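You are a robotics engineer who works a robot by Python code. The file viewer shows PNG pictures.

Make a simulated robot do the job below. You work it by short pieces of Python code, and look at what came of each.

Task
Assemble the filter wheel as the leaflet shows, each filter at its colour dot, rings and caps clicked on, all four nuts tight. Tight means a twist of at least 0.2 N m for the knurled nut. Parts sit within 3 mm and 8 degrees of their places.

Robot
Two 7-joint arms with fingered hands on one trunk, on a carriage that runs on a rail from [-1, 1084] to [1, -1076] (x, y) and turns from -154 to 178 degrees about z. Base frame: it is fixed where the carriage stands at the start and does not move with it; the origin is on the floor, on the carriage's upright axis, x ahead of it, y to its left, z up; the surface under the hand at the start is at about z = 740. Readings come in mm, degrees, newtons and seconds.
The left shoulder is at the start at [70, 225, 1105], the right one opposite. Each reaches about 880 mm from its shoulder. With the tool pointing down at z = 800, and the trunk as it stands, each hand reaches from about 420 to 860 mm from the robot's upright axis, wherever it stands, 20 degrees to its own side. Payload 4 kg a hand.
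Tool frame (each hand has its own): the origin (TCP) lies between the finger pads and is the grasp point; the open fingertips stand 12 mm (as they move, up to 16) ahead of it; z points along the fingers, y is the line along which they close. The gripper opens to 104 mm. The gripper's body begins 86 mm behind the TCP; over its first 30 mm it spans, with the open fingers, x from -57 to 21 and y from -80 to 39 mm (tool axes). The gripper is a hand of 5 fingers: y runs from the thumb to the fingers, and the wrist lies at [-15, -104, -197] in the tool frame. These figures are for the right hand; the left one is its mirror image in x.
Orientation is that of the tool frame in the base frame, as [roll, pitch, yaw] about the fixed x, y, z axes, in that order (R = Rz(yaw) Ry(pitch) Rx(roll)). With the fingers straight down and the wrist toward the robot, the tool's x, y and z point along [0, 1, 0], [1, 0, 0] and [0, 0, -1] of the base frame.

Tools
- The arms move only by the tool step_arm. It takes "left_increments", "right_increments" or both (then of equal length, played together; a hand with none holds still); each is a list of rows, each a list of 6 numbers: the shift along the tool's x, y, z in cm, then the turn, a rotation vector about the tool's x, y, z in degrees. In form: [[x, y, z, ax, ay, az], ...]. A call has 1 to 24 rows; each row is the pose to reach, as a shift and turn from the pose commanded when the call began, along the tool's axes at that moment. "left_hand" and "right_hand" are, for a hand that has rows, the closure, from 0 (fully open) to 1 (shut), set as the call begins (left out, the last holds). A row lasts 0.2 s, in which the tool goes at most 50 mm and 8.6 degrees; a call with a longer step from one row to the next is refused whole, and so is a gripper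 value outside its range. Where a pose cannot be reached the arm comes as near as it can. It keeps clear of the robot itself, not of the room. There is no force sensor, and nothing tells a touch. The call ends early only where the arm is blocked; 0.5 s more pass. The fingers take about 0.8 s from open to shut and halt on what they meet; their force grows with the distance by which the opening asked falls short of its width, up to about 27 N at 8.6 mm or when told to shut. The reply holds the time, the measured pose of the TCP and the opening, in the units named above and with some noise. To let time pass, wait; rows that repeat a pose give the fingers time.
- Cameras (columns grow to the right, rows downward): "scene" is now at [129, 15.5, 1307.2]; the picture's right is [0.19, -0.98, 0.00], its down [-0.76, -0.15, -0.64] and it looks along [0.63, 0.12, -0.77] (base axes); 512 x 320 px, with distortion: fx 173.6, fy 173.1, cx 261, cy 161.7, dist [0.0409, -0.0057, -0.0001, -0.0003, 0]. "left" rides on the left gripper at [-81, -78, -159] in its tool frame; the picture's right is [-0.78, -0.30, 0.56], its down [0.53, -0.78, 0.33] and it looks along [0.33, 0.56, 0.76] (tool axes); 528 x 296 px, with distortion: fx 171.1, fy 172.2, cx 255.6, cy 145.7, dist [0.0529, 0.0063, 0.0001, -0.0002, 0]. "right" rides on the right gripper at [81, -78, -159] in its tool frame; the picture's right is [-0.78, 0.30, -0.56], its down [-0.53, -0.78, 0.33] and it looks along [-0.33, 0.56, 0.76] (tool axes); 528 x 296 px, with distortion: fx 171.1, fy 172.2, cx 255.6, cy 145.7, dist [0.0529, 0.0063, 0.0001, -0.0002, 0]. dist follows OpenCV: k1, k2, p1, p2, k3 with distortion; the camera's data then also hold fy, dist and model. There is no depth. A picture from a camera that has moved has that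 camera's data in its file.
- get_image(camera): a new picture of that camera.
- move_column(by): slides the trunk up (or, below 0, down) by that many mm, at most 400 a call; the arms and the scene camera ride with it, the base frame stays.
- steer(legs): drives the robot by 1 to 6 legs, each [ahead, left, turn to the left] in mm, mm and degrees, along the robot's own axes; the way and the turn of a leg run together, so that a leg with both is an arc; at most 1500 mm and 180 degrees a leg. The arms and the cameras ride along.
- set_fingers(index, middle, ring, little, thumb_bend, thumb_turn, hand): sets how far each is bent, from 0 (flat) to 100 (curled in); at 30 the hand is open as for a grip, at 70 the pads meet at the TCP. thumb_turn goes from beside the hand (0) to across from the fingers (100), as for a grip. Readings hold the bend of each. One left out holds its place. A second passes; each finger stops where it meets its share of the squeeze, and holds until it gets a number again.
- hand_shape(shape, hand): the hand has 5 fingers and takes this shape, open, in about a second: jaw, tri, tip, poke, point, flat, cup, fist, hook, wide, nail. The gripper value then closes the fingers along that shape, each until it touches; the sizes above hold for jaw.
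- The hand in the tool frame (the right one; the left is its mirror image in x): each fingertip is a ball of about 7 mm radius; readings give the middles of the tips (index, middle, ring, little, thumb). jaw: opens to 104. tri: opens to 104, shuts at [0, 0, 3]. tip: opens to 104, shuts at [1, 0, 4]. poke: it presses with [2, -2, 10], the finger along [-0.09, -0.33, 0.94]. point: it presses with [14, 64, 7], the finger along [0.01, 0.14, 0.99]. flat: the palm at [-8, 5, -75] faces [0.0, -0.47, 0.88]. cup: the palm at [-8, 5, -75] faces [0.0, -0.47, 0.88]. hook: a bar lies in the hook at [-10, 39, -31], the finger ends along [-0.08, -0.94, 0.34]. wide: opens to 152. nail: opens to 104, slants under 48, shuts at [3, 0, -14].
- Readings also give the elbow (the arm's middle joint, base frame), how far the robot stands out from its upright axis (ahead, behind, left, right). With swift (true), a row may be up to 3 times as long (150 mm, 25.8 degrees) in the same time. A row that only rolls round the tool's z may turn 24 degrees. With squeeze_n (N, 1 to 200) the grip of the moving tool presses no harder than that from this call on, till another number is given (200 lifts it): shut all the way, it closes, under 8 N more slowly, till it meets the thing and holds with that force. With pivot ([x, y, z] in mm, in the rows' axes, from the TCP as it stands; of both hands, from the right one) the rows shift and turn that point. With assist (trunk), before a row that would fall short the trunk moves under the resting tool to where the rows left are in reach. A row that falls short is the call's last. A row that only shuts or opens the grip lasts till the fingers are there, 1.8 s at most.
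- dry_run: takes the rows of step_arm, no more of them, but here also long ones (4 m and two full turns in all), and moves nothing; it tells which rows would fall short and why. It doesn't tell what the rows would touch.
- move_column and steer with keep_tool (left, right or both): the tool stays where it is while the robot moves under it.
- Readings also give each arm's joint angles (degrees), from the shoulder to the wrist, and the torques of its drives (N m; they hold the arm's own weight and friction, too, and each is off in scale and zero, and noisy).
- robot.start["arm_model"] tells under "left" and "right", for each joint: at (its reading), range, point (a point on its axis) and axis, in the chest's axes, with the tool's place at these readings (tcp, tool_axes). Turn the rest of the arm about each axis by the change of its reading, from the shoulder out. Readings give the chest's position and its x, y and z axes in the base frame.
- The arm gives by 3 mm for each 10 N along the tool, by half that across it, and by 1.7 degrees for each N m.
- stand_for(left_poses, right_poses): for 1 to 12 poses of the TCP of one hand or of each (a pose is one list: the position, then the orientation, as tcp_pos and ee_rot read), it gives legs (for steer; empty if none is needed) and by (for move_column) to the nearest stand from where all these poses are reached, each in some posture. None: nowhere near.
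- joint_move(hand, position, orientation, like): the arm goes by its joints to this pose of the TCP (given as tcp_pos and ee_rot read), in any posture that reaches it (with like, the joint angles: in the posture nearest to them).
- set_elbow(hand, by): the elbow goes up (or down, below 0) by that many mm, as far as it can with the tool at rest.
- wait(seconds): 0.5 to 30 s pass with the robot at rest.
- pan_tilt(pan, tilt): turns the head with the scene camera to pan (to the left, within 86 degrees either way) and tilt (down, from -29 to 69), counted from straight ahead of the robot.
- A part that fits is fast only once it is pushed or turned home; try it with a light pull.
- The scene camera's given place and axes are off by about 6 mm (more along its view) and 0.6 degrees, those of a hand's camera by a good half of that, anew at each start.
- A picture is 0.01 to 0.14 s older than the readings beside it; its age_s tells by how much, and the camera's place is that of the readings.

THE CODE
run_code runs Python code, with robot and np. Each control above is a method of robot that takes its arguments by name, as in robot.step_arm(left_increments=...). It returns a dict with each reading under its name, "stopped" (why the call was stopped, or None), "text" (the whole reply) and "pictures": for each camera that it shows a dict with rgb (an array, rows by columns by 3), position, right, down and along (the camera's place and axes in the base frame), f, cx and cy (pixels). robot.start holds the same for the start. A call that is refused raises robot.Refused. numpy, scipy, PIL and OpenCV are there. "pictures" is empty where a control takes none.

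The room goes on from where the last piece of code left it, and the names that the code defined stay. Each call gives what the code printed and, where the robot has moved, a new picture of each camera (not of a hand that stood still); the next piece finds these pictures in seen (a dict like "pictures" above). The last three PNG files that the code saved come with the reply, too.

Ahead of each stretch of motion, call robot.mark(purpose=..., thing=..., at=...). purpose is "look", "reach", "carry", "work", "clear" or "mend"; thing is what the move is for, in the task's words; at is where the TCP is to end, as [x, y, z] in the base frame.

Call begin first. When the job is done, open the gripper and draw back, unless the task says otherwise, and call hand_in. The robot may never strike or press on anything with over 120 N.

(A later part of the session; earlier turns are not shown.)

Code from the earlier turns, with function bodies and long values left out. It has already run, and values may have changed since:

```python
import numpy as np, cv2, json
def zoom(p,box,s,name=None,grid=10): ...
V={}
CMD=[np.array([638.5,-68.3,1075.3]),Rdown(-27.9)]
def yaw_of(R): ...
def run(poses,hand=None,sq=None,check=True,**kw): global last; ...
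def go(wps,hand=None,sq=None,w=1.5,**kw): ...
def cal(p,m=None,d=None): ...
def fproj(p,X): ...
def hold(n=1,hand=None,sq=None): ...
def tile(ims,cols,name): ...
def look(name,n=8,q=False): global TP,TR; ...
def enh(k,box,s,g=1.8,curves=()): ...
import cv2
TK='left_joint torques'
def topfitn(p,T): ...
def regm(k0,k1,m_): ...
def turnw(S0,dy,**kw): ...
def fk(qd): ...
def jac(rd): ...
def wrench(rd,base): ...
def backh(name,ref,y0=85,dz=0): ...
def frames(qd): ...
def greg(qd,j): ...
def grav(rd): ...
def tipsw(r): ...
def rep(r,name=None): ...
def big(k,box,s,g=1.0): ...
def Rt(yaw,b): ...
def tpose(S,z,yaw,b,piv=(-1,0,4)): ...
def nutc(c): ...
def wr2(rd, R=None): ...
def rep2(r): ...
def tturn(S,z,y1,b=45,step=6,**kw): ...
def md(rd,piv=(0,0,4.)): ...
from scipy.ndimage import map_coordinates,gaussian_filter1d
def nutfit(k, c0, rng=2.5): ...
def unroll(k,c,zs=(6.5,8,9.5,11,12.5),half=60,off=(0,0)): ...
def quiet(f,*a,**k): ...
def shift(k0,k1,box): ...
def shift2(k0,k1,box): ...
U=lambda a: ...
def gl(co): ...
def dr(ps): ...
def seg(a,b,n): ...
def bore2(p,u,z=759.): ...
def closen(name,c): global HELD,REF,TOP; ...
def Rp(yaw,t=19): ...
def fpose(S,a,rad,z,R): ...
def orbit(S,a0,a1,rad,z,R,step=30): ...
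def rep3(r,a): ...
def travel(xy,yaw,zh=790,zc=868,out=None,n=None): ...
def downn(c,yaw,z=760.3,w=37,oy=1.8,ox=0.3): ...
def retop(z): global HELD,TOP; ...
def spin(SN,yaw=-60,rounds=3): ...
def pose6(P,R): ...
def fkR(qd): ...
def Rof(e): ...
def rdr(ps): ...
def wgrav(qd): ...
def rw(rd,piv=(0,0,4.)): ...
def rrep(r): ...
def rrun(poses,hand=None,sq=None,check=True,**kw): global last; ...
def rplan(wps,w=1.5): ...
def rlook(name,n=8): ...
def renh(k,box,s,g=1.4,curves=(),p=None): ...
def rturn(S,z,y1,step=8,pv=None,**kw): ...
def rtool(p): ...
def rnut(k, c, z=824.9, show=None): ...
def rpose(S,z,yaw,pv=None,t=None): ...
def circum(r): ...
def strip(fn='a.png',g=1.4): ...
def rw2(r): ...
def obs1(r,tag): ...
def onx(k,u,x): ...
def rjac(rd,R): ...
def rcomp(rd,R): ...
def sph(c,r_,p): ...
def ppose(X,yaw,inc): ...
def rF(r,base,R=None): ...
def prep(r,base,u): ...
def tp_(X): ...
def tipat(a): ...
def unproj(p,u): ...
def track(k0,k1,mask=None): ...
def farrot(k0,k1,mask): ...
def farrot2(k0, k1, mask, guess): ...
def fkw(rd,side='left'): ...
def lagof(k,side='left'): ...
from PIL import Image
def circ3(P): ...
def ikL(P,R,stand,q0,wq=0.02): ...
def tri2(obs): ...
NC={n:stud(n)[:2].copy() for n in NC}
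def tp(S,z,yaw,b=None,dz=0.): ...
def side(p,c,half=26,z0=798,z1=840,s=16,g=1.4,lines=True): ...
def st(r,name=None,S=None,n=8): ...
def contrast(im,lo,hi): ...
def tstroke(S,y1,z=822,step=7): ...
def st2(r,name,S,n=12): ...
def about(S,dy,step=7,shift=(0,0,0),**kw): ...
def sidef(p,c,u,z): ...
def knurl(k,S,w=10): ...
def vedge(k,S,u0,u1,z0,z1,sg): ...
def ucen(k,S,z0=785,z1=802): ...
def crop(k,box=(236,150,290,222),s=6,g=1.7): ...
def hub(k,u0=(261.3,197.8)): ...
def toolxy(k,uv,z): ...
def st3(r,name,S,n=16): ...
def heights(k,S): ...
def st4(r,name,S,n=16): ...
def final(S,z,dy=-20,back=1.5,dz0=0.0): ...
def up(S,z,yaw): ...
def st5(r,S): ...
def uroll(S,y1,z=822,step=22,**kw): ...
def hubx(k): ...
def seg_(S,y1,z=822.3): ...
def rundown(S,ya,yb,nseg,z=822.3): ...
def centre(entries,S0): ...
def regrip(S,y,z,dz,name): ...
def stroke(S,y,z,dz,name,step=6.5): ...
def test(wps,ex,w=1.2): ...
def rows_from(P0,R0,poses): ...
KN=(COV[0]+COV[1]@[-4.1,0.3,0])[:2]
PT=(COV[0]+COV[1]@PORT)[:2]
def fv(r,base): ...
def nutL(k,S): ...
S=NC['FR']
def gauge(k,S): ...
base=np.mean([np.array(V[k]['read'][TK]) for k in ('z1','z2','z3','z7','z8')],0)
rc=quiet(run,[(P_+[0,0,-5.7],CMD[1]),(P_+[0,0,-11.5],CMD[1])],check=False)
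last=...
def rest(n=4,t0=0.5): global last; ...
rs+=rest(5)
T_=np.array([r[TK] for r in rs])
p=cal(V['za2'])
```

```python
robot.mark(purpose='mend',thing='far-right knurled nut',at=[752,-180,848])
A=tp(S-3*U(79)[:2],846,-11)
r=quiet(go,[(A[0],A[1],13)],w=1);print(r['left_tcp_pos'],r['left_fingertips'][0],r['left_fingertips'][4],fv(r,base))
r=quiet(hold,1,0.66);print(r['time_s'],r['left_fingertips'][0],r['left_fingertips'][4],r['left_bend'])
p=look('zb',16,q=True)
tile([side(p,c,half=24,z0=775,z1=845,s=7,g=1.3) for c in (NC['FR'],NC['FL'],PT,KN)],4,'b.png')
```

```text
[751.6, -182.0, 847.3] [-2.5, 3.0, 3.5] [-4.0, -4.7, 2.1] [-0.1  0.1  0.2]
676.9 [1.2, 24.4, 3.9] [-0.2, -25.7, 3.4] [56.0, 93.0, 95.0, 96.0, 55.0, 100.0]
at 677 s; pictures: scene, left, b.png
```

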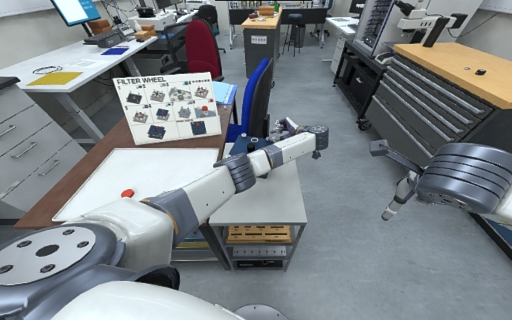

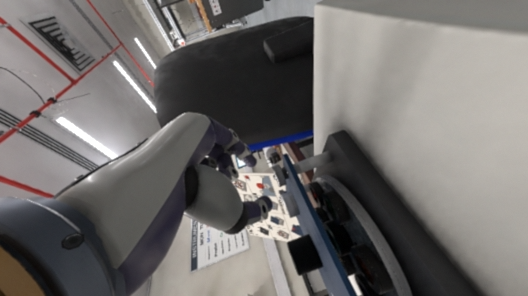

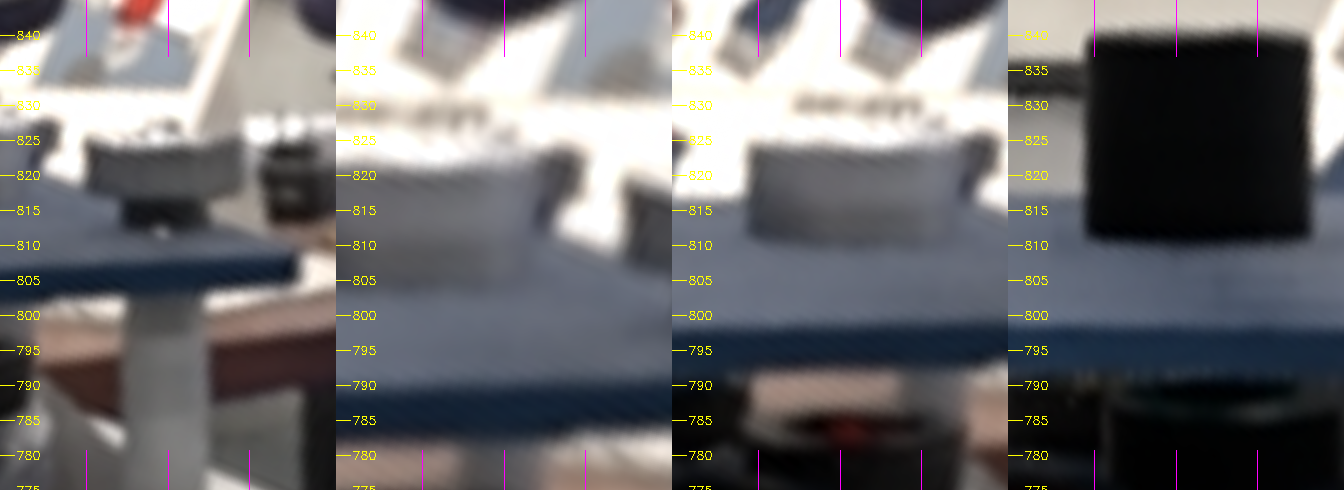

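```python
def cropg(k,box,s,g):
    im=np.clip(V[k]['rgb'].astype(float)*g,0,255).astype(np.uint8);q=dict(V[k]);q['rgb']=im;o=zoom(q,box,s,None,5);cv2.putText(o,k,(40,40),0,0.7,(255,255,0),2);return o
tile([cropg(k,(222,132,272,216),7,1.8) for k in ['n2c','n2c-76','n2d13','n2e','u5','u6','x4','x5']],4,'a.png')
```

```text
at 677 s; pictures: a.png
```

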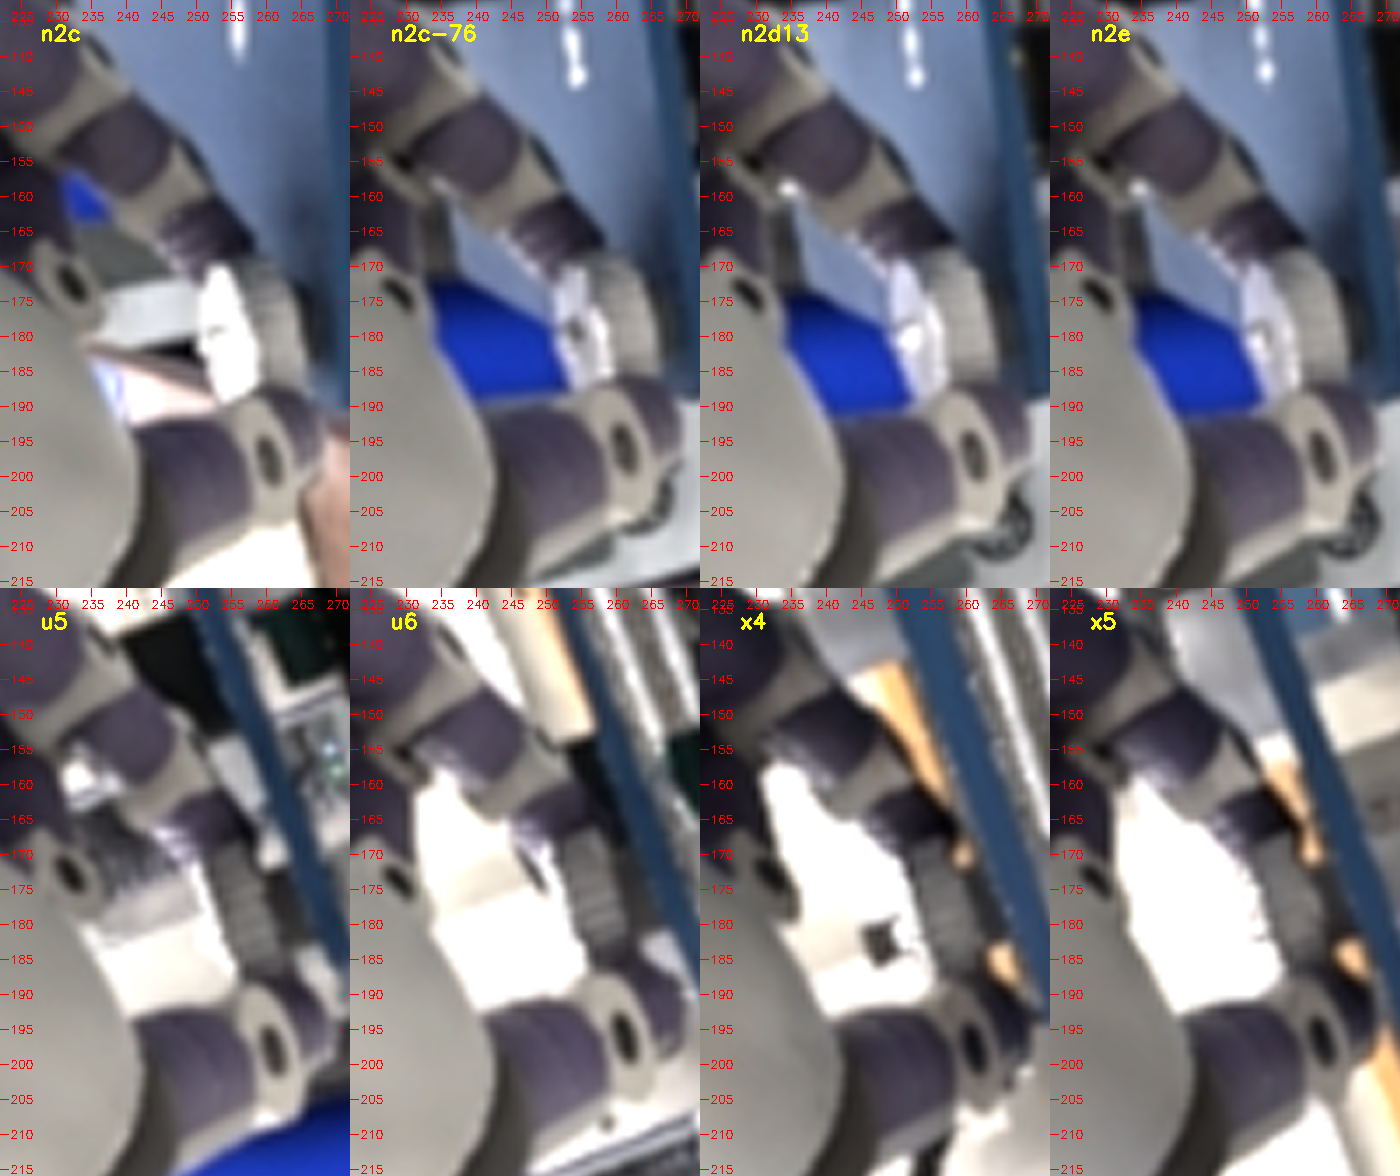

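```python
def feat(k):
    g=V[k]['rgb'].astype(float);return (g[...,1]-g[...,2])/(g.mean(2)+25)*100
def shiftm(k0,k1,poly,s0=(0,0)):
    a=feat(k0);b=feat(k1);m=np.zeros(a.shape,np.uint8);cv2.fillPoly(m,[np.array(poly,np.int32)],1);yy,xx=[v.astype(float) for v in np.nonzero(m)];s=np.array(s0,float);gy,gx=np.gradient(b);A0=a[m>0]
    for it in range(30):
        co=[yy+s[1],xx+s[0]];B=map_coordinates(b,co,order=3)
        A=np.c_[map_coordinates(gx,co,order=1),map_coordinates(gy,co,order=1),B,np.ones(B.size)]
        x=np.linalg.lstsq(A,A0-B,rcond=None)[0];s+=x[:2]*0.7
    return s
def shiftg(k0,k1,poly):
    a=V[k0]['rgb'].astype(float).mean(2);b=V[k1]['rgb'].astype(float).mean(2);m=np.zeros(a.shape,np.uint8);cv2.fillPoly(m,[np.array(poly,np.int32)],1);yy,xx=[v.astype(float) for v in np.nonzero(m)];s=np.zeros(2);gy,gx=np.gradient(b);A0=a[m>0]
    for it in range(30):
        co=[yy+s[1],xx+s[0]];B=map_coordinates(b,co,order=3)
        A=np.c_[map_coordinates(gx,co,order=1),map_coordinates(gy,co,order=1),B,np.ones(B.size),xx-xx.mean(),yy-yy.mean()]
        x=np.linalg.lstsq(A,A0-B,rcond=None)[0];s+=x[:2]*0.7
    return s
IP=[(237,155),(243,150),(254,163),(248,166)]
def gap(k0,k):
    s=shiftg(k0,k,IP);c=np.array([246.,158.]);a=toolxy(k,c+s,-12)-toolxy(k,c,-12);h=hubx(k)-hubx(k0);return 'ix dx %.2f dy %.2f | hub dx %.2f dy %.2f | gap %.2f'%(a[0],a[1],h[0],h[1],a[1]-h[1])
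for k0,ks in [('n2c',['n2c-68','n2c-76','n2d5','n2d9','n2d13','n2e','n2g']),('u5',['u6','u2','u3']),('x4',['x5','x2','x3','x6','x7']),('t11',['t12','t13','t14','t15','t16','t17','t18','t4','t5']),('z8',['z3','z5','z6','z7']),('n2c',['v2','v3','w6','z0'])]:
    for k in ks:print(k0,k,gap(k0,k))
```

```text
n2c n2c-68 ix dx 0.12 dy 0.19 | hub dx -0.61 dy 0.94 | gap -0.75
n2c n2c-76 ix dx -0.13 dy -0.06 | hub dx -1.23 dy 1.08 | gap -1.14
n2c n2d5 ix dx -0.07 dy 0.00 | hub dx -1.23 dy 0.91 | gap -0.91
n2c n2d9 ix dx -0.13 dy -0.06 | hub dx -1.16 dy 0.76 | gap -0.82
n2c n2d13 ix dx -0.05 dy -0.16 | hub dx -0.84 dy 0.31 | gap -0.47
n2c n2e ix dx -0.09 dy -0.07 | hub dx -0.52 dy 0.26 | gap -0.33
n2c n2g ix dx -0.41 dy -1.05 | hub dx -0.70 dy 0.15 | gap -1.20
u5 u6 ix dx -0.53 dy 0.65 | hub dx -0.81 dy 1.26 | gap -0.61
u5 u2 ix dx 0.37 dy -0.40 | hub dx 0.14 dy -2.41 | gap 2.01
u5 u3 ix dx 0.57 dy -0.96 | hub dx -0.17 dy 0.46 | gap -1.42
x4 x5 ix dx 0.34 dy 0.27 | hub dx -0.04 dy 0.99 | gap -0.72
x4 x2 ix dx 0.53 dy 0.18 | hub dx 0.22 dy -0.18 | gap 0.36
x4 x3 ix dx 0.50 dy 0.57 | hub dx -0.21 dy 1.07 | gap -0.50
x4 x6 ix dx -0.38 dy -0.53 | hub dx 0.63 dy 0.21 | gap -0.74
x4 x7 ix dx 0.16 dy -0.15 | hub dx -0.08 dy 1.60 | gap -1.75
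t11 t12 ix dx -0.24 dy 0.20 | hub dx -0.18 dy 0.39 | gap -0.19
t11 t13 ix dx -0.80 dy -0.26 | hub dx -0.18 dy 0.17 | gap -0.43
t11 t14 ix dx -0.48 dy -0.22 | hub dx -0.16 dy 0.15 | gap -0.37
t11 t15 ix dx -0.23 dy -0.74 | hub dx -0.15 dy -0.09 | gap -0.65
t11 t16 ix dx -0.39 dy -0.67 | hub dx -0.39 dy 0.14 | gap -0.81
t11 t17 ix dx -1.18 dy -0.92 | hub dx -0.62 dy 0.17 | gap -1.09
t11 t18 ix dx -0.77 dy -0.86 | hub dx -0.65 dy 0.09 | gap -0.95
t11 t4 ix dx 0.50 dy 0.62 | hub dx -0.08 dy 0.39 | gap 0.23
t11 t5 ix dx 0.48 dy 0.27 | hub dx -0.29 dy 0.35 | gap -0.08
z8 z3 ix dx 0.53 dy -0.74 | hub dx 0.54 dy -3.27 | gap 2.53
z8 z5 ix dx -0.19 dy -0.83 | hub dx -1.18 dy -3.00 | gap 2.17
z8 z6 ix dx 0.03 dy -0.48 | hub dx -1.31 dy -3.23 | gap 2.75
z8 z7 ix dx -0.26 dy 2.00 | hub dx -1.20 dy -5.22 | gap 7.22
n2c v2 ix dx -0.23 dy 1.57 | hub dx -0.38 dy -1.76 | gap 3.33
n2c v3 ix dx -0.11 dy 1.68 | hub dx -0.80 dy -1.55 | gap 3.23
n2c w6 ix dx -0.09 dy 2.01 | hub dx -1.20 dy -1.94 | gap 3.95
n2c z0 ix dx -0.55 dy 1.00 | hub dx -0.27 dy -3.06 | gap 4.06
at 677 s; pictures: none, as the robot has not moved
```

```python
NC['FR']=np.array([753.6,-174.5]);S=NC['FR']
A1=tp(S,838,-28);A=tp(S,821,-36)
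robot.mark(purpose='reach',thing='far-right knurled nut',at=A[0].tolist())
r=quiet(go,[(A1[0],A1[1],12),(A[0],A[1],10)],w=1);st4(r,'za3',S,24);heights('za3',S);print(nutL('za3',S))
p=cal(V['za3']);tile([side(p,c,half=24,z0=775,z1=845,s=7,g=1.3) for c in (NC['FR'],NC['FL'],PT,KN)],4,'b.png')
def lat(k,S,fn=ucen):
    p=cal(V[k]);c,w=fn(k,S);d=S-p['position'][:2];d/=np.linalg.norm(d);return np.array([d[1],-d[0]]),c
o=[lat(k,S) for k in ('zb','za3')];print(o,np.linalg.solve(np.array([a for a,b in o]),[b for a,b in o]))
```

```text
t 678.3 yaw -36 lagfwd read -0.5 cam 0.1  lag y -1.7 | tips mid fwd -0.7 y -1.8 z 821.6 ix [-0.5, 25.4, 3.5] th [-0.2, -25.7, 3.4] hub [-17.04 -34.03] tq [15.93, 0.28, 7.53, 3.16, -1.39, 0.27, 0.18]
za3 camz 810.2 c -2.6 w 11.2 top 824.88 hb 816.40 hbR 815.43 ctL 811.04 ctR 810.73 cb 805.60 cbR 806.14 | top-ctR 14.15 hbR-ctR 4.70 hb-ctR 5.67 top-cbR 18.74
(array([-0.39, -2.43,  3.5 ]), np.float64(11.20000000000016))
[(array([ 0.84, -0.55]), np.float64(0.2000000000002018)), (array([ 0.52, -0.86]), np.float64(-2.599999999999838))] [3.63 5.22]
at 678 s; pictures: scene, left, b.png
```

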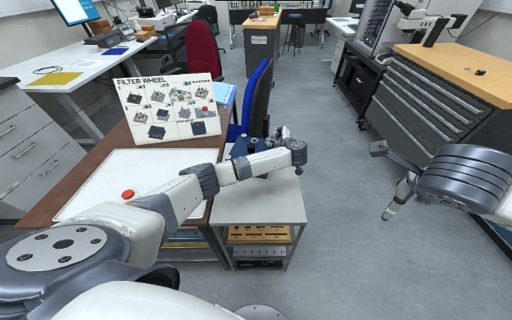

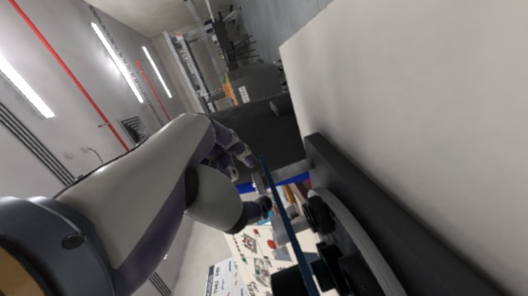

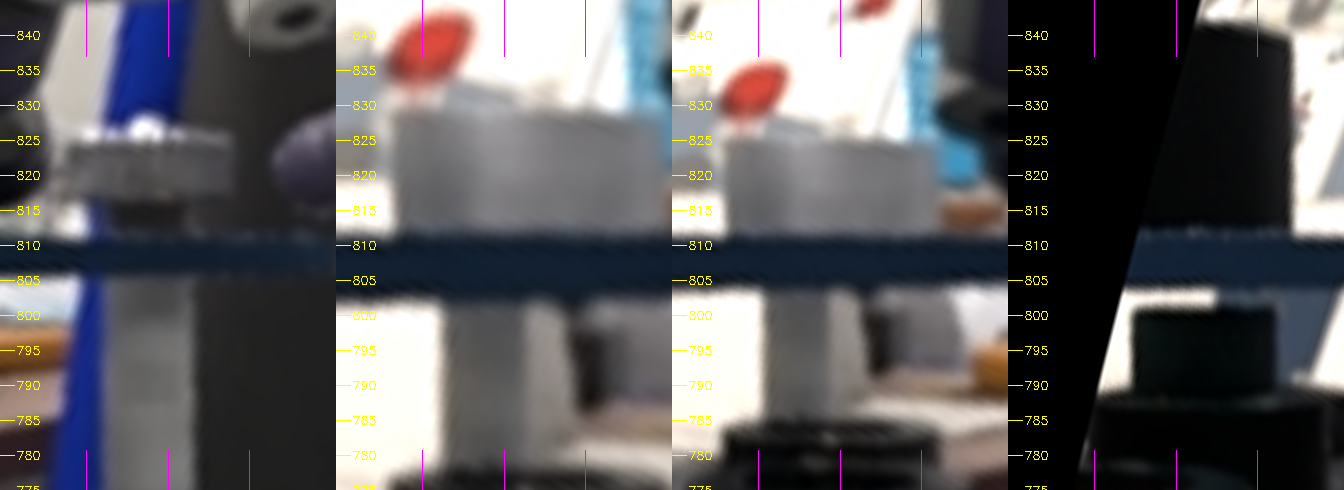

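```python
NC['FR']=np.array([752.8,-171.2]);S=NC['FR']
ra=quiet(run,[tp(S,821.0,-36,dz=-0.5)],0.71,check=False);st4(ra,'zc',S,8)
robot.mark(purpose='work',thing='far-right knurled nut',at=CMD[0].tolist())
rb=quiet(hold,1,1.0,200);st4(rb,'zd',S,16);gauge('zd',S);print(gap('x4','zd'),rb['left_bend'])
tile([side(cal(V[k]),S,half=32,z0=802,z1=842,s=12) for k in ('zc','zd')],2,'a.png')
```

```text
t 678.9 yaw -36 lagfwd read 1.7 cam 0.9  lag y -0.5 | tips mid fwd 0.6 y -0.8 z 820.7 ix [-1.0, 18.5, 2.9] th [-0.8, -19.1, 1.6] hub [-11.41 -32.93] tq [16.22, 0.64, 7.55, 3.02, -1.22, 0.02, 0.1]
t 680.3 yaw -36 lagfwd read -2.9 cam -1.0  lag y 1.0 | tips mid fwd -3.1 y 0.3 z 821.6 ix [0.6, 14.7, 3.8] th [-0.5, -16.2, 1.8] hub [-11.71 -27.02] tq [15.97, 2.35, 8.32, 2.24, -1.44, -0.64, 0.06]
     zd L [ 0.48 -0.87] hub [-11.71 -27.02] depth sign -1.35
ix dx -0.25 dy -0.83 | hub dx 0.21 dy 0.35 | gap -1.18 [63.0, 97.0, 99.0, 99.0, 63.0, 100.0]
at 680 s; pictures: scene, left, a.png
```

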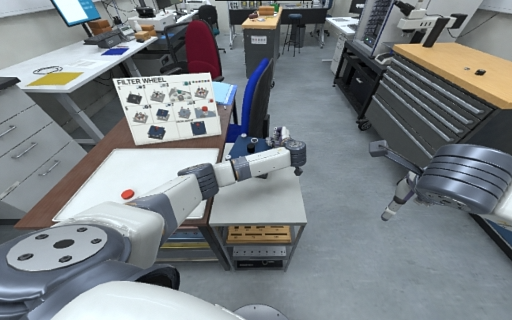

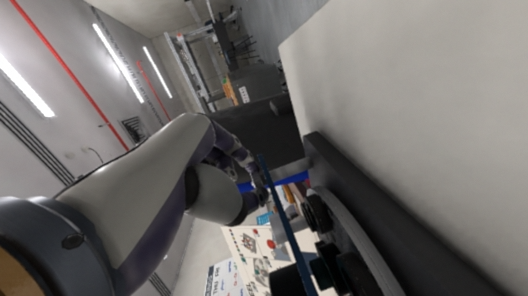

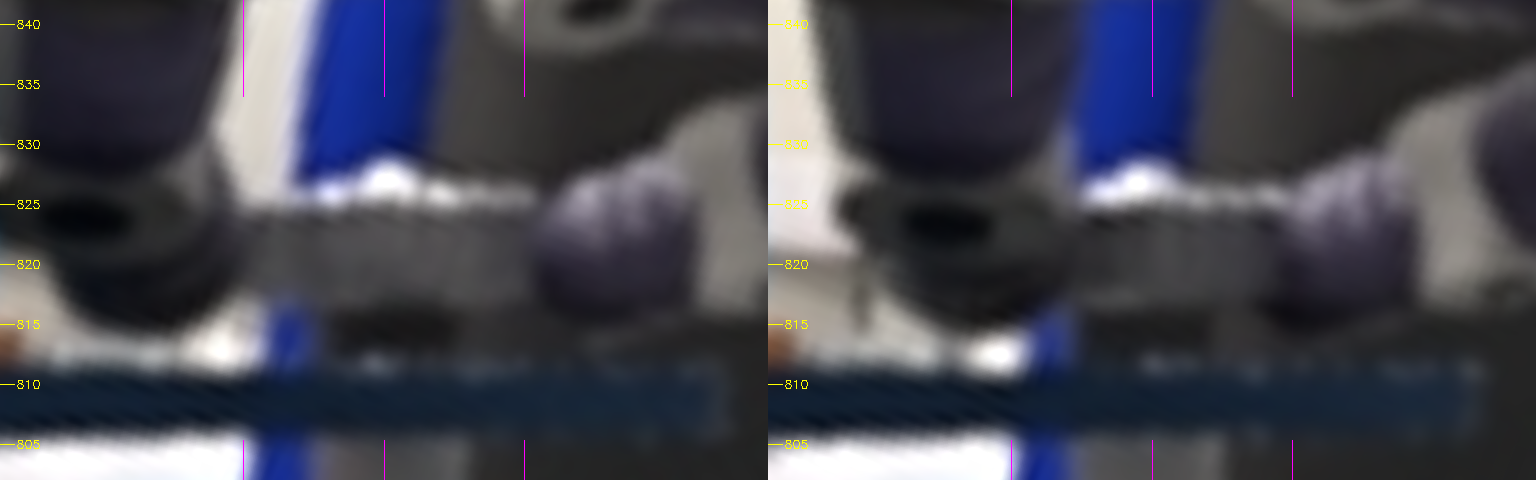

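```python
r=quiet(hold,1,0.69);st4(r,'ze',S,8)
NC['FR']=NC['FR']+3.0*U(54)[:2]+0.8*U(-36)[:2];S=NC['FR']
ra=quiet(run,[tp(S,821.3,-36,dz=-1.2)],check=False);st4(ra,'zf',S,12);print(nutL('zf',S))
tile([side(cal(V[k]),S,half=32,z0=790,z1=842,s=12) for k in ('ze','zf')],2,'a.png')
```

```text
t 681.6 yaw -36 lagfwd read 1.2 cam 2.0  lag y -0.7 | tips mid fwd 1.6 y -0.9 z 820.6 ix [-0.3, 23.5, 3.4] th [1.1, -23.9, 3.0] hub [-11.55 -34.74] tq [16.01, 0.05, 7.63, 3.33, -1.24, 0.21, 0.13]
t 682.2 yaw -36 lagfwd read 1.8 cam 1.2  lag y -0.4 | tips mid fwd 2.8 y -0.6 z 820.2 ix [-0.3, 23.5, 3.4] th [1.1, -23.9, 3.0] hub [-11.22 -35.03] tq [16.14, 0.23, 7.45, 3.27, -1.16, 0.27, 0.12]
(array([2.25, 1.66, 3.5 ]), np.float64(11.30000000000016))
at 682 s; pictures: scene, left, a.png
```

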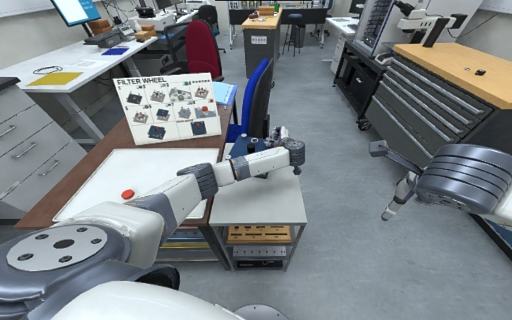

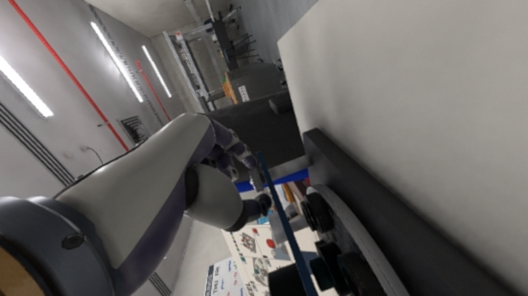

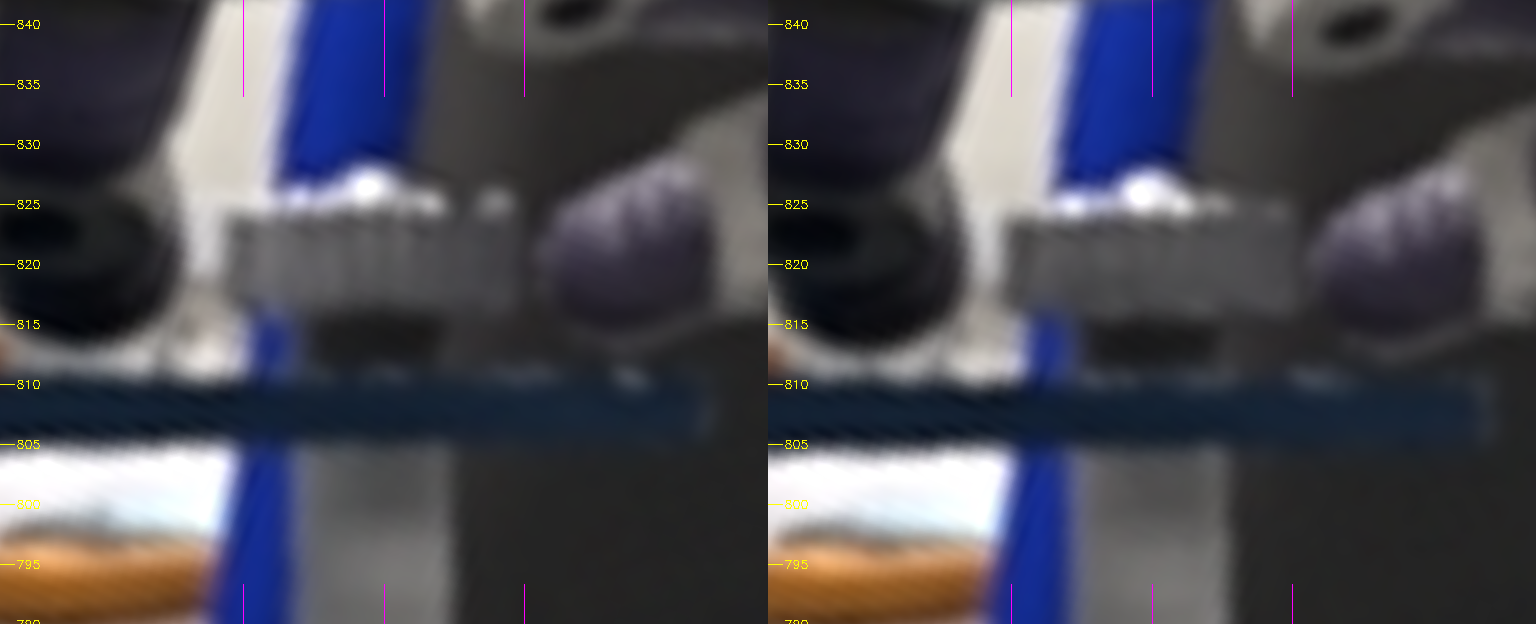

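```python
rb=quiet(hold,1,1.0,200);st4(rb,'zg',S,16);gauge('zg',S);print(gap('x4','zg'),rb['left_bend'])
base=np.mean([np.array(V[k]['read'][TK]) for k in ('za3','zc','ze','zf')],0);print(fv(rb,base))
tile([side(cal(V[k]),S,half=32,z0=802,z1=842,s=12) for k in ('zd','zg')],2,'a.png')
```

```text
t 683.8 yaw -36 lagfwd read -2.8 cam -3.7  lag y -0.2 | tips mid fwd -3.0 y -0.2 z 819.9 ix [-1.2, 13.0, 2.8] th [-0.5, -13.1, 2.2] hub [-10.89 -25.36] tq [16.72, 4.15, 9.14, 1.84, -1.96, -0.33, 0.0]
     zg L [1.29 0.03] hub [-10.89 -25.36] depth sign -2.11
ix dx 0.39 dy -1.48 | hub dx 1.03 dy 2.01 | gap -3.49 [68.0, 97.0, 99.0, 100.0, 63.0, 100.0]
[3.7 4.2 1.2]
at 684 s; pictures: scene, left, a.png
```

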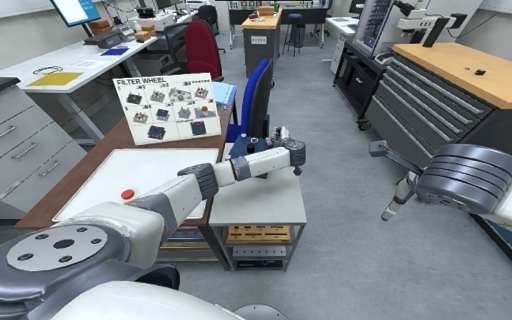

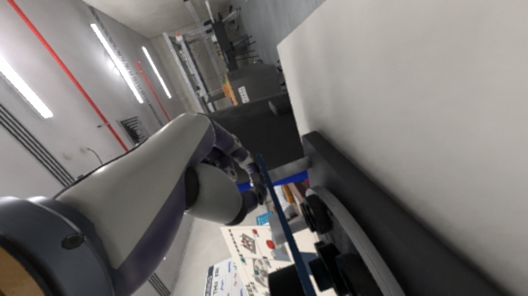

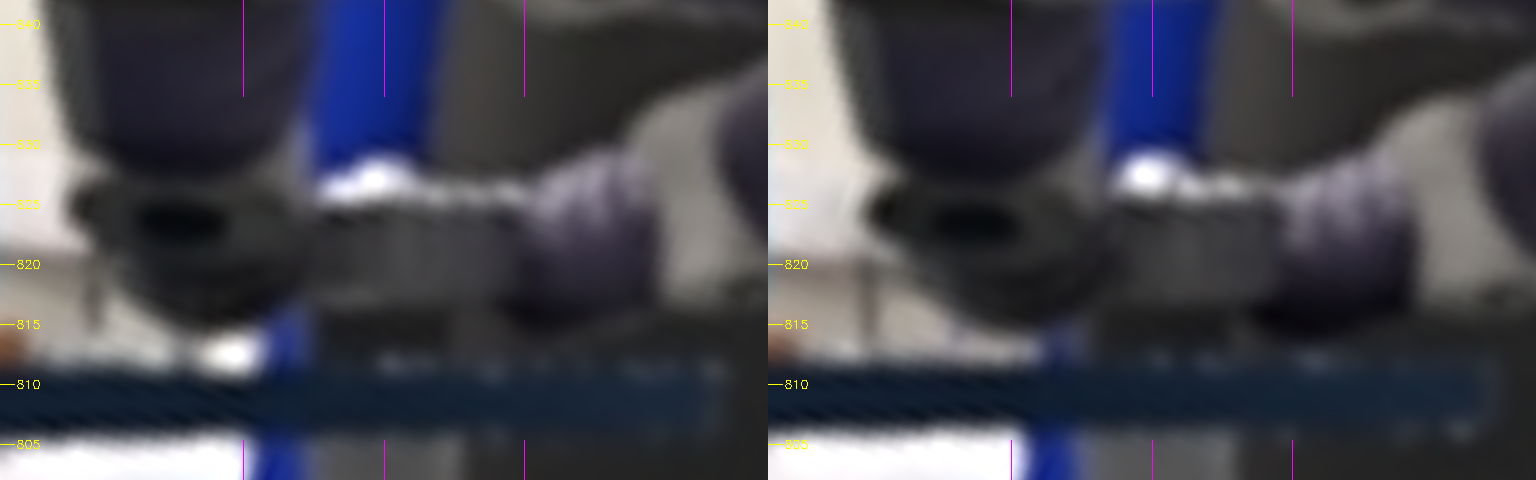

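```python
r=quiet(hold,1,0.66);st4(r,'zh',S,16);print(r['left_fingertips'])
tile([side(cal(V[k]),c,half=26,z0=770,z1=835,s=5,g=1.4) for c in (NC['FR'],NC['FL'],PT) for k in ('za3','zc','zd','ze','zf','zh')],6,'b.png')
Image.fromarray(enh('zh',(200,60,420,296),4,1.3)).save('a.png')
```

```text
t 685.1 yaw -36 lagfwd read 0.6 cam 2.0  lag y -1.4 | tips mid fwd 2.1 y -1.8 z 819.4 ix [-0.7, 24.7, 4.5] th [-0.4, -25.5, 3.9] hub [-11.3  -36.78] tq [16.46, 0.81, 7.78, 3.39, -1.25, 0.2, 0.13]
[[-0.7, 24.7, 4.5], [9.0, -3.9, -48.4], [25.1, -7.1, -55.8], [36.0, -9.5, -62.8], [-0.4, -25.5, 3.9]]
at 685 s; pictures: scene, left, b.png, a.png
```

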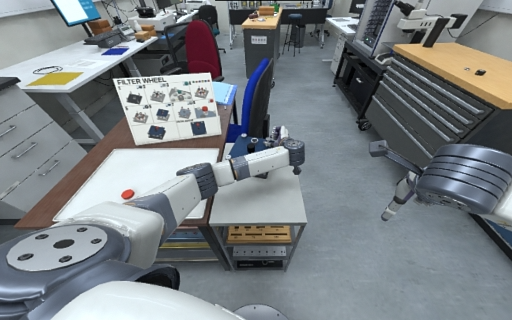

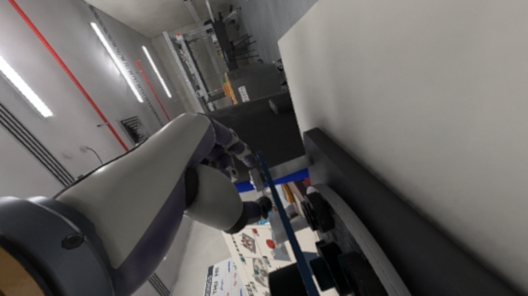

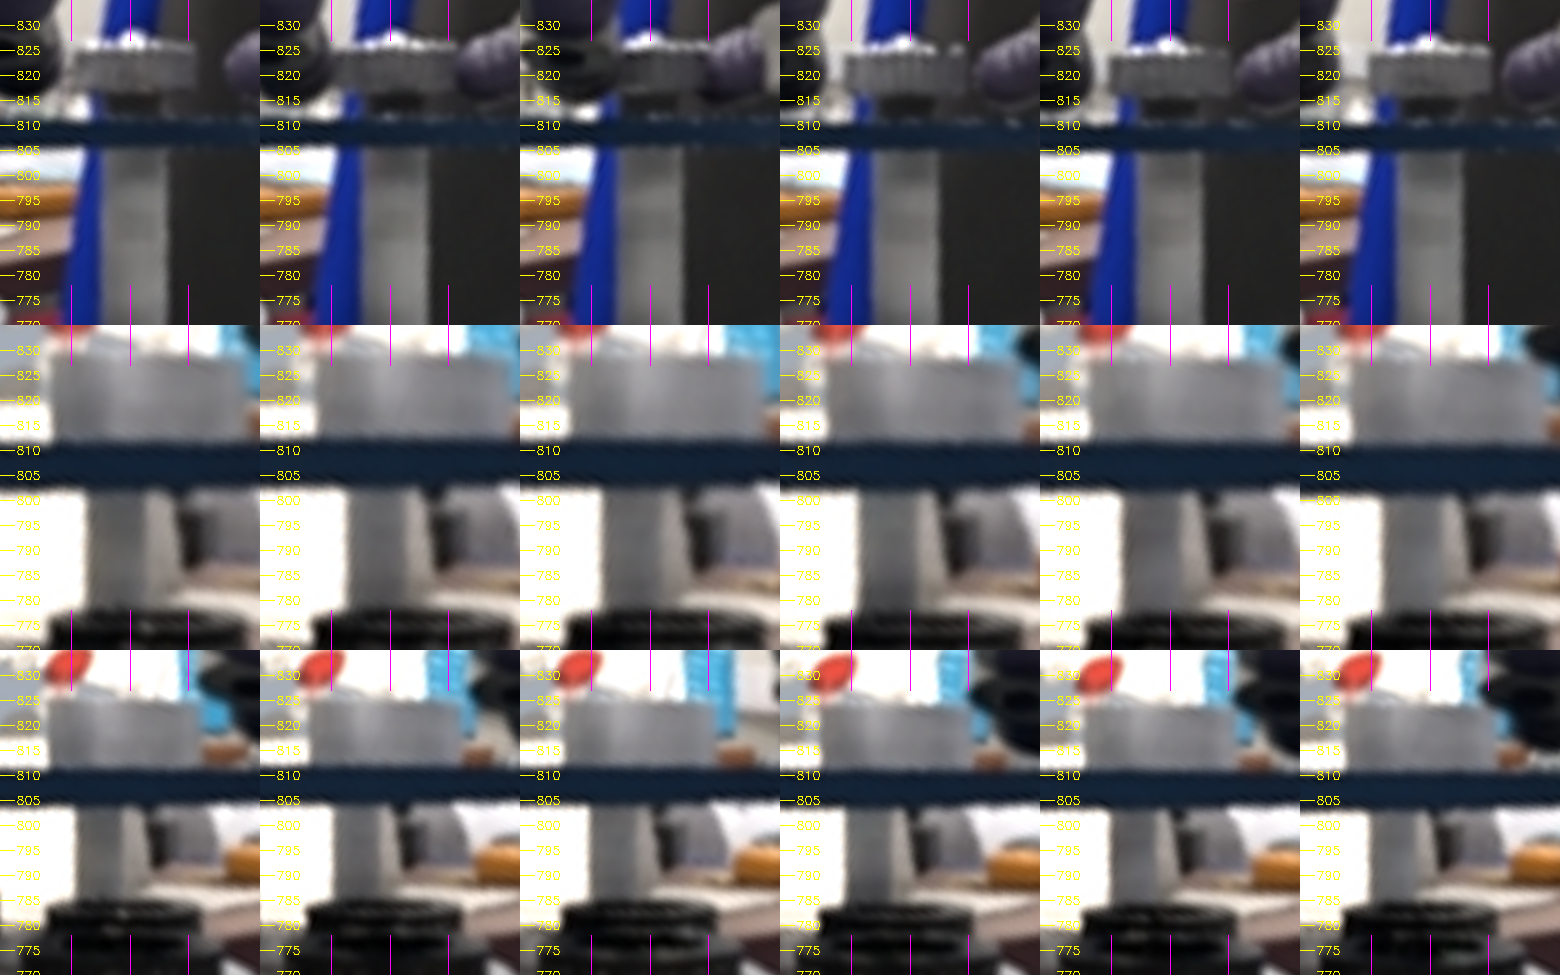

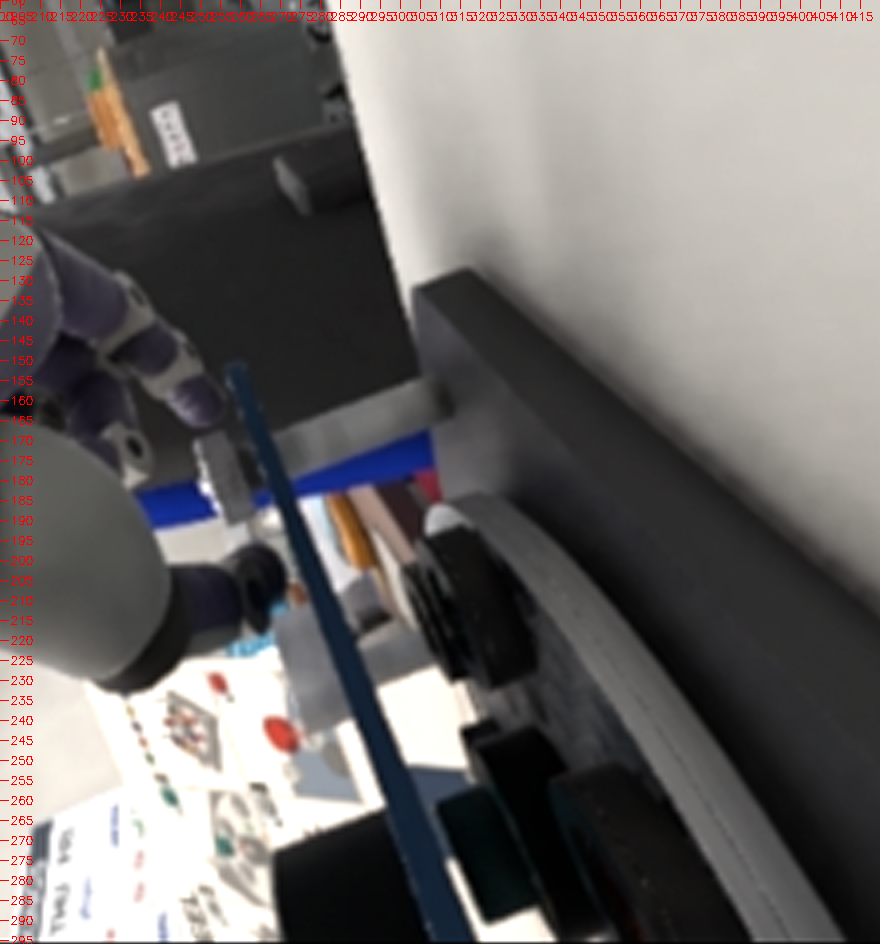

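```python
NC['FR']=NC['FR']+6.0*U(54)[:2]+1.5*U(-36)[:2];S=NC['FR']
def pcen(k,S):
    u=np.arange(-14,14,0.05);z=np.arange(782,802,0.5);p=cal(V[k]);o=[]
    q=dict(p);rgb=p['rgb'].astype(float);ims=[]
    for ch in range(3):
        q['rgb']=np.repeat(rgb[...,ch:ch+1],3,2);ims.append(sidef(q,S,u,z).mean(0))
    g=np.linalg.norm([gaussian_filter1d(i,6,order=1) for i in ims],axis=0)
    best=max(((g[i]*g[i+w],i,w) for i in range(60,240) for w in range(252,280)));a=u[best[1]];b=u[best[1]+best[2]];return (a+b)/2,b-a
def depth(k,S):
    p=cal(V[k]);c,w=pcen(k,S);d=S-p['position'][:2];d/=np.linalg.norm(d);X=np.r_[S+c*np.array([d[1],-d[0]]),821.5];L=toolxy(k,fproj(p,X[None])[0],3.5)
    ft=np.array(V[k]['read']['left_fingertips']);print('    ',k,'post lat %.1f w %.1f L %.2f  L-mid %.2f  d %.1f'%(c,w,L[1],L[1]-(ft[0,1]+ft[4,1])/2,ft[0,1]-ft[4,1]))
ra=quiet(run,[tp(S,821.6,-36,dz=-0.5)],check=False)
rb=quiet(hold,1,0.86,9);st4(rb,'zi',S,16)
for k in ('zd','zg','zi'):depth(k,S)
for k in ('z3','z8'):depth(k,np.array([753.,-177.]))
for k in ('x2','x4','x6'):depth(k,NC['FL'])
tile([side(cal(V[k]),S,half=32,z0=790,z1=842,s=12) for k in ('zi',)],1,'a.png')
```

```text
t 687.2 yaw -36 lagfwd read 1.7 cam 3.5  lag y -0.3 | tips mid fwd 1.6 y -2.2 z 820.5 ix [-1.5, 14.1, 3.9] th [-0.3, -17.9, 2.7] hub [-11. -31.] tq [16.07, -0.19, 7.28, 3.79, -1.11, 0.62, 0.23]
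     zd post lat 0.7 w 13.8 L -1.02  L-mid -0.27  d 30.9
     zg post lat 1.2 w 13.9 L -0.52  L-mid -0.47  d 26.1
     zi post lat 0.1 w 13.7 L 3.20  L-mid 5.10  d 32.0
     z3 post lat -0.1 w 12.6 L -0.23  L-mid 1.57  d 33.6
     z8 post lat 0.6 w 12.6 L 1.21  L-mid 1.01  d 32.8
     x2 post lat -0.7 w 13.0 L 0.60  L-mid 1.35  d 32.1
     x4 post lat -0.6 w 13.1 L 1.58  L-mid 1.98  d 33.2
     x6 post lat -0.3 w 13.1 L 2.26  L-mid 3.11  d 30.7
at 687 s; pictures: scene, left, a.png
```

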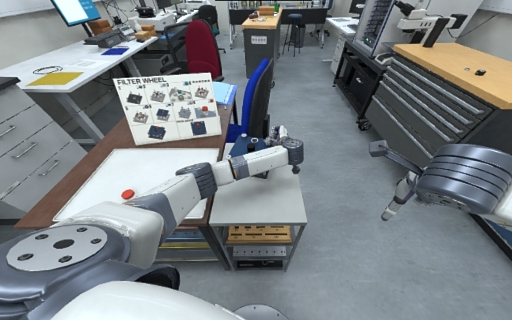

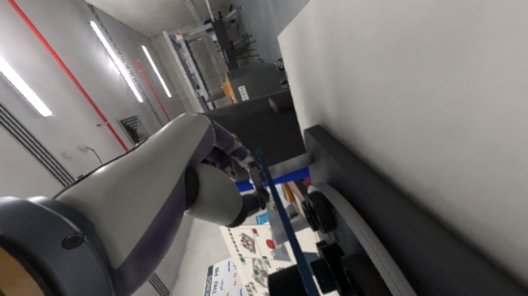

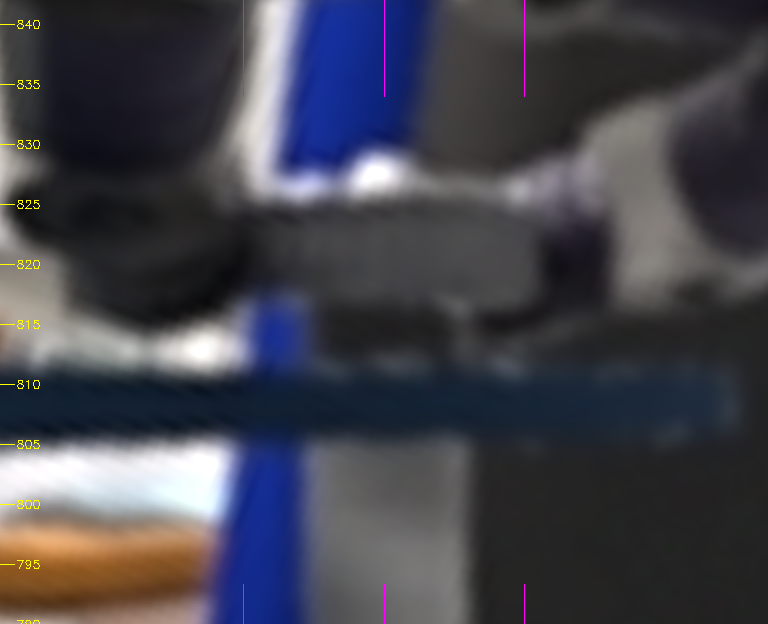

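```python
def rep(r,k,ref):
    st4(r,k,S,16);depth(k,S);F=fv(r,base);y=yaw_of(CMD[1]);print('    ',gap(ref,k),'F fwd %.1f y %.1f z %.1f'%(F@U(y+90),F@U(y),F[2]),r['left_bend'])
print('z8 vs x4',gap('x4','z8'));rep(last,'zi','x4')
r=quiet(hold,4,1.0,200);rep(r,'zj','x4')
tile([side(cal(V[k]),S,half=32,z0=790,z1=842,s=12,g=1.8) for k in ('zi','zj')],2,'a.png')
```

```text
z8 vs x4 ix dx -0.18 dy 1.26 | hub dx -0.02 dy -0.17 | gap 1.43
t 687.2 yaw -36 lagfwd read 1.7 cam 3.5  lag y -0.3 | tips mid fwd 1.6 y -2.2 z 820.5 ix [-1.5, 14.1, 3.9] th [-0.3, -17.9, 2.7] hub [-11.01 -31.17] tq [16.07, -0.19, 7.28, 3.79, -1.11, 0.62, 0.23]
     zi post lat 0.1 w 13.7 L 3.20  L-mid 5.10  d 32.0
     ix dx -0.43 dy -0.48 | hub dx 0.91 dy -3.80 | gap 3.32 F fwd -1.0 y 1.6 z -0.6 [64.0, 96.0, 98.0, 99.0, 62.0, 100.0]
t 688.2 yaw -36 lagfwd read 6.9 cam 9.3  lag y -1.9 | tips mid fwd 6.4 y -2.6 z 822.3 ix [-0.8, 10.2, 3.2] th [1.3, -11.6, 1.5] hub [ -8.04 -27.26] tq [16.13, -6.36, 5.6, 7.4, -0.42, 1.98, 0.41]
     zj post lat 1.0 w 13.8 L 7.88  L-mid 8.58  d 21.8
     ix dx 2.55 dy -2.49 | hub dx 3.88 dy 0.11 | gap -2.60 F fwd -10.7 y 2.8 z -0.4 [69.0, 100.0, 100.0, 100.0, 64.0, 100.0]
at 688 s; pictures: scene, left, a.png
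```

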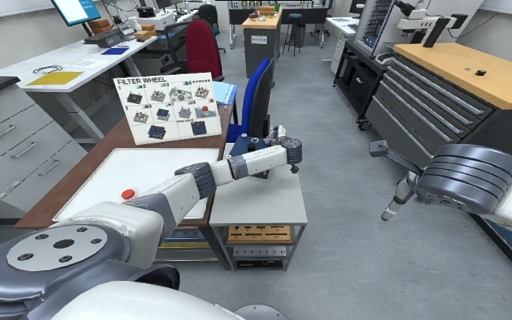

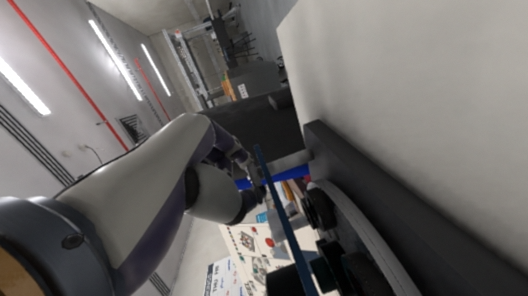

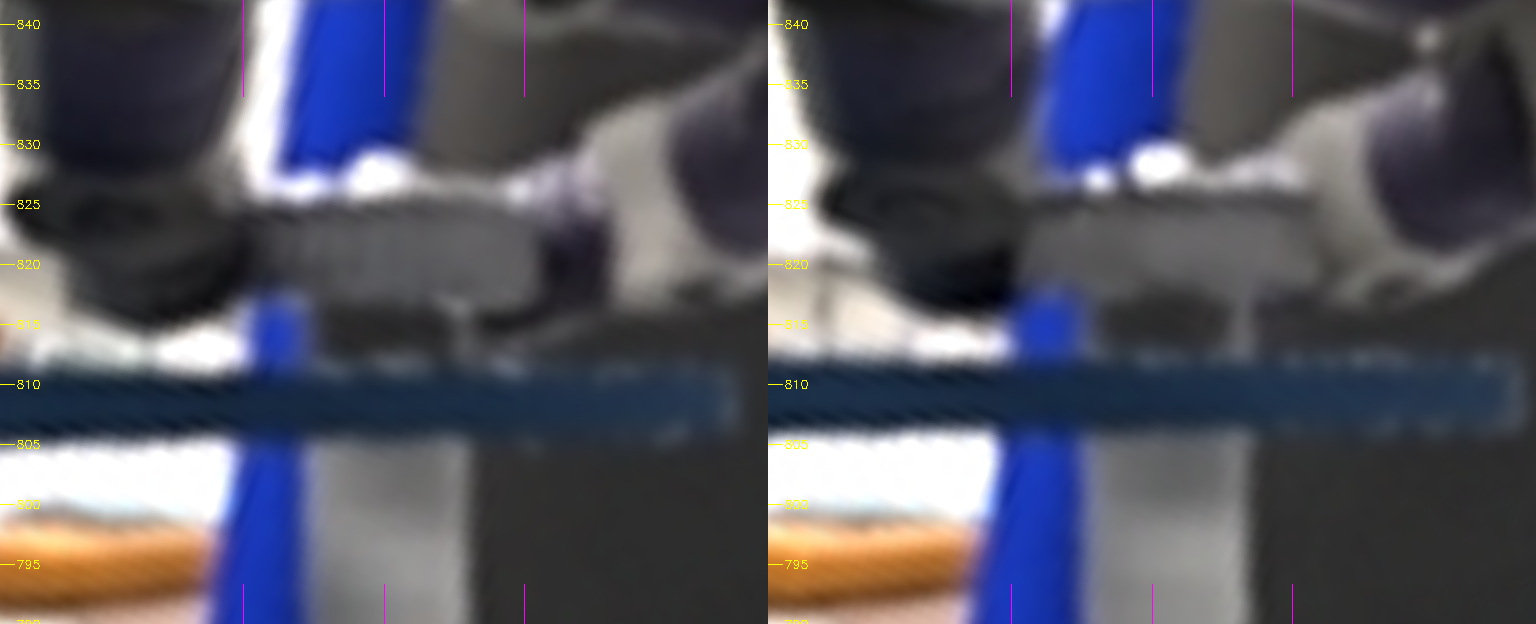

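```python
r=quiet(hold,1,0.68);rep(r,'zk','x4')
tile([side(cal(V[k]),c,half=26,z0=770,z1=835,s=6,g=1.4) for c in (NC['FR'],NC['FL'],PT) for k in ('zh','zi','zj','zk')],4,'b.png')
```

```text
t 689.6 yaw -36 lagfwd read 0.6 cam 1.3  lag y -0.1 | tips mid fwd 1.9 y -0.8 z 820.1 ix [-0.3, 24.0, 5.5] th [-0.1, -25.4, 3.5] hub [-11.3 -35.4] tq [16.38, 1.19, 7.9, 3.17, -1.22, 0.18, 0.18]
     zk post lat -0.4 w 13.8 L 2.23  L-mid 2.93  d 49.4
     ix dx 0.32 dy 7.51 | hub dx 0.62 dy -8.03 | gap 15.54 F fwd 0.8 y 0.4 z -0.4 [56.0, 94.0, 97.0, 97.0, 58.0, 100.0]
at 690 s; pictures: scene, left, b.png
```

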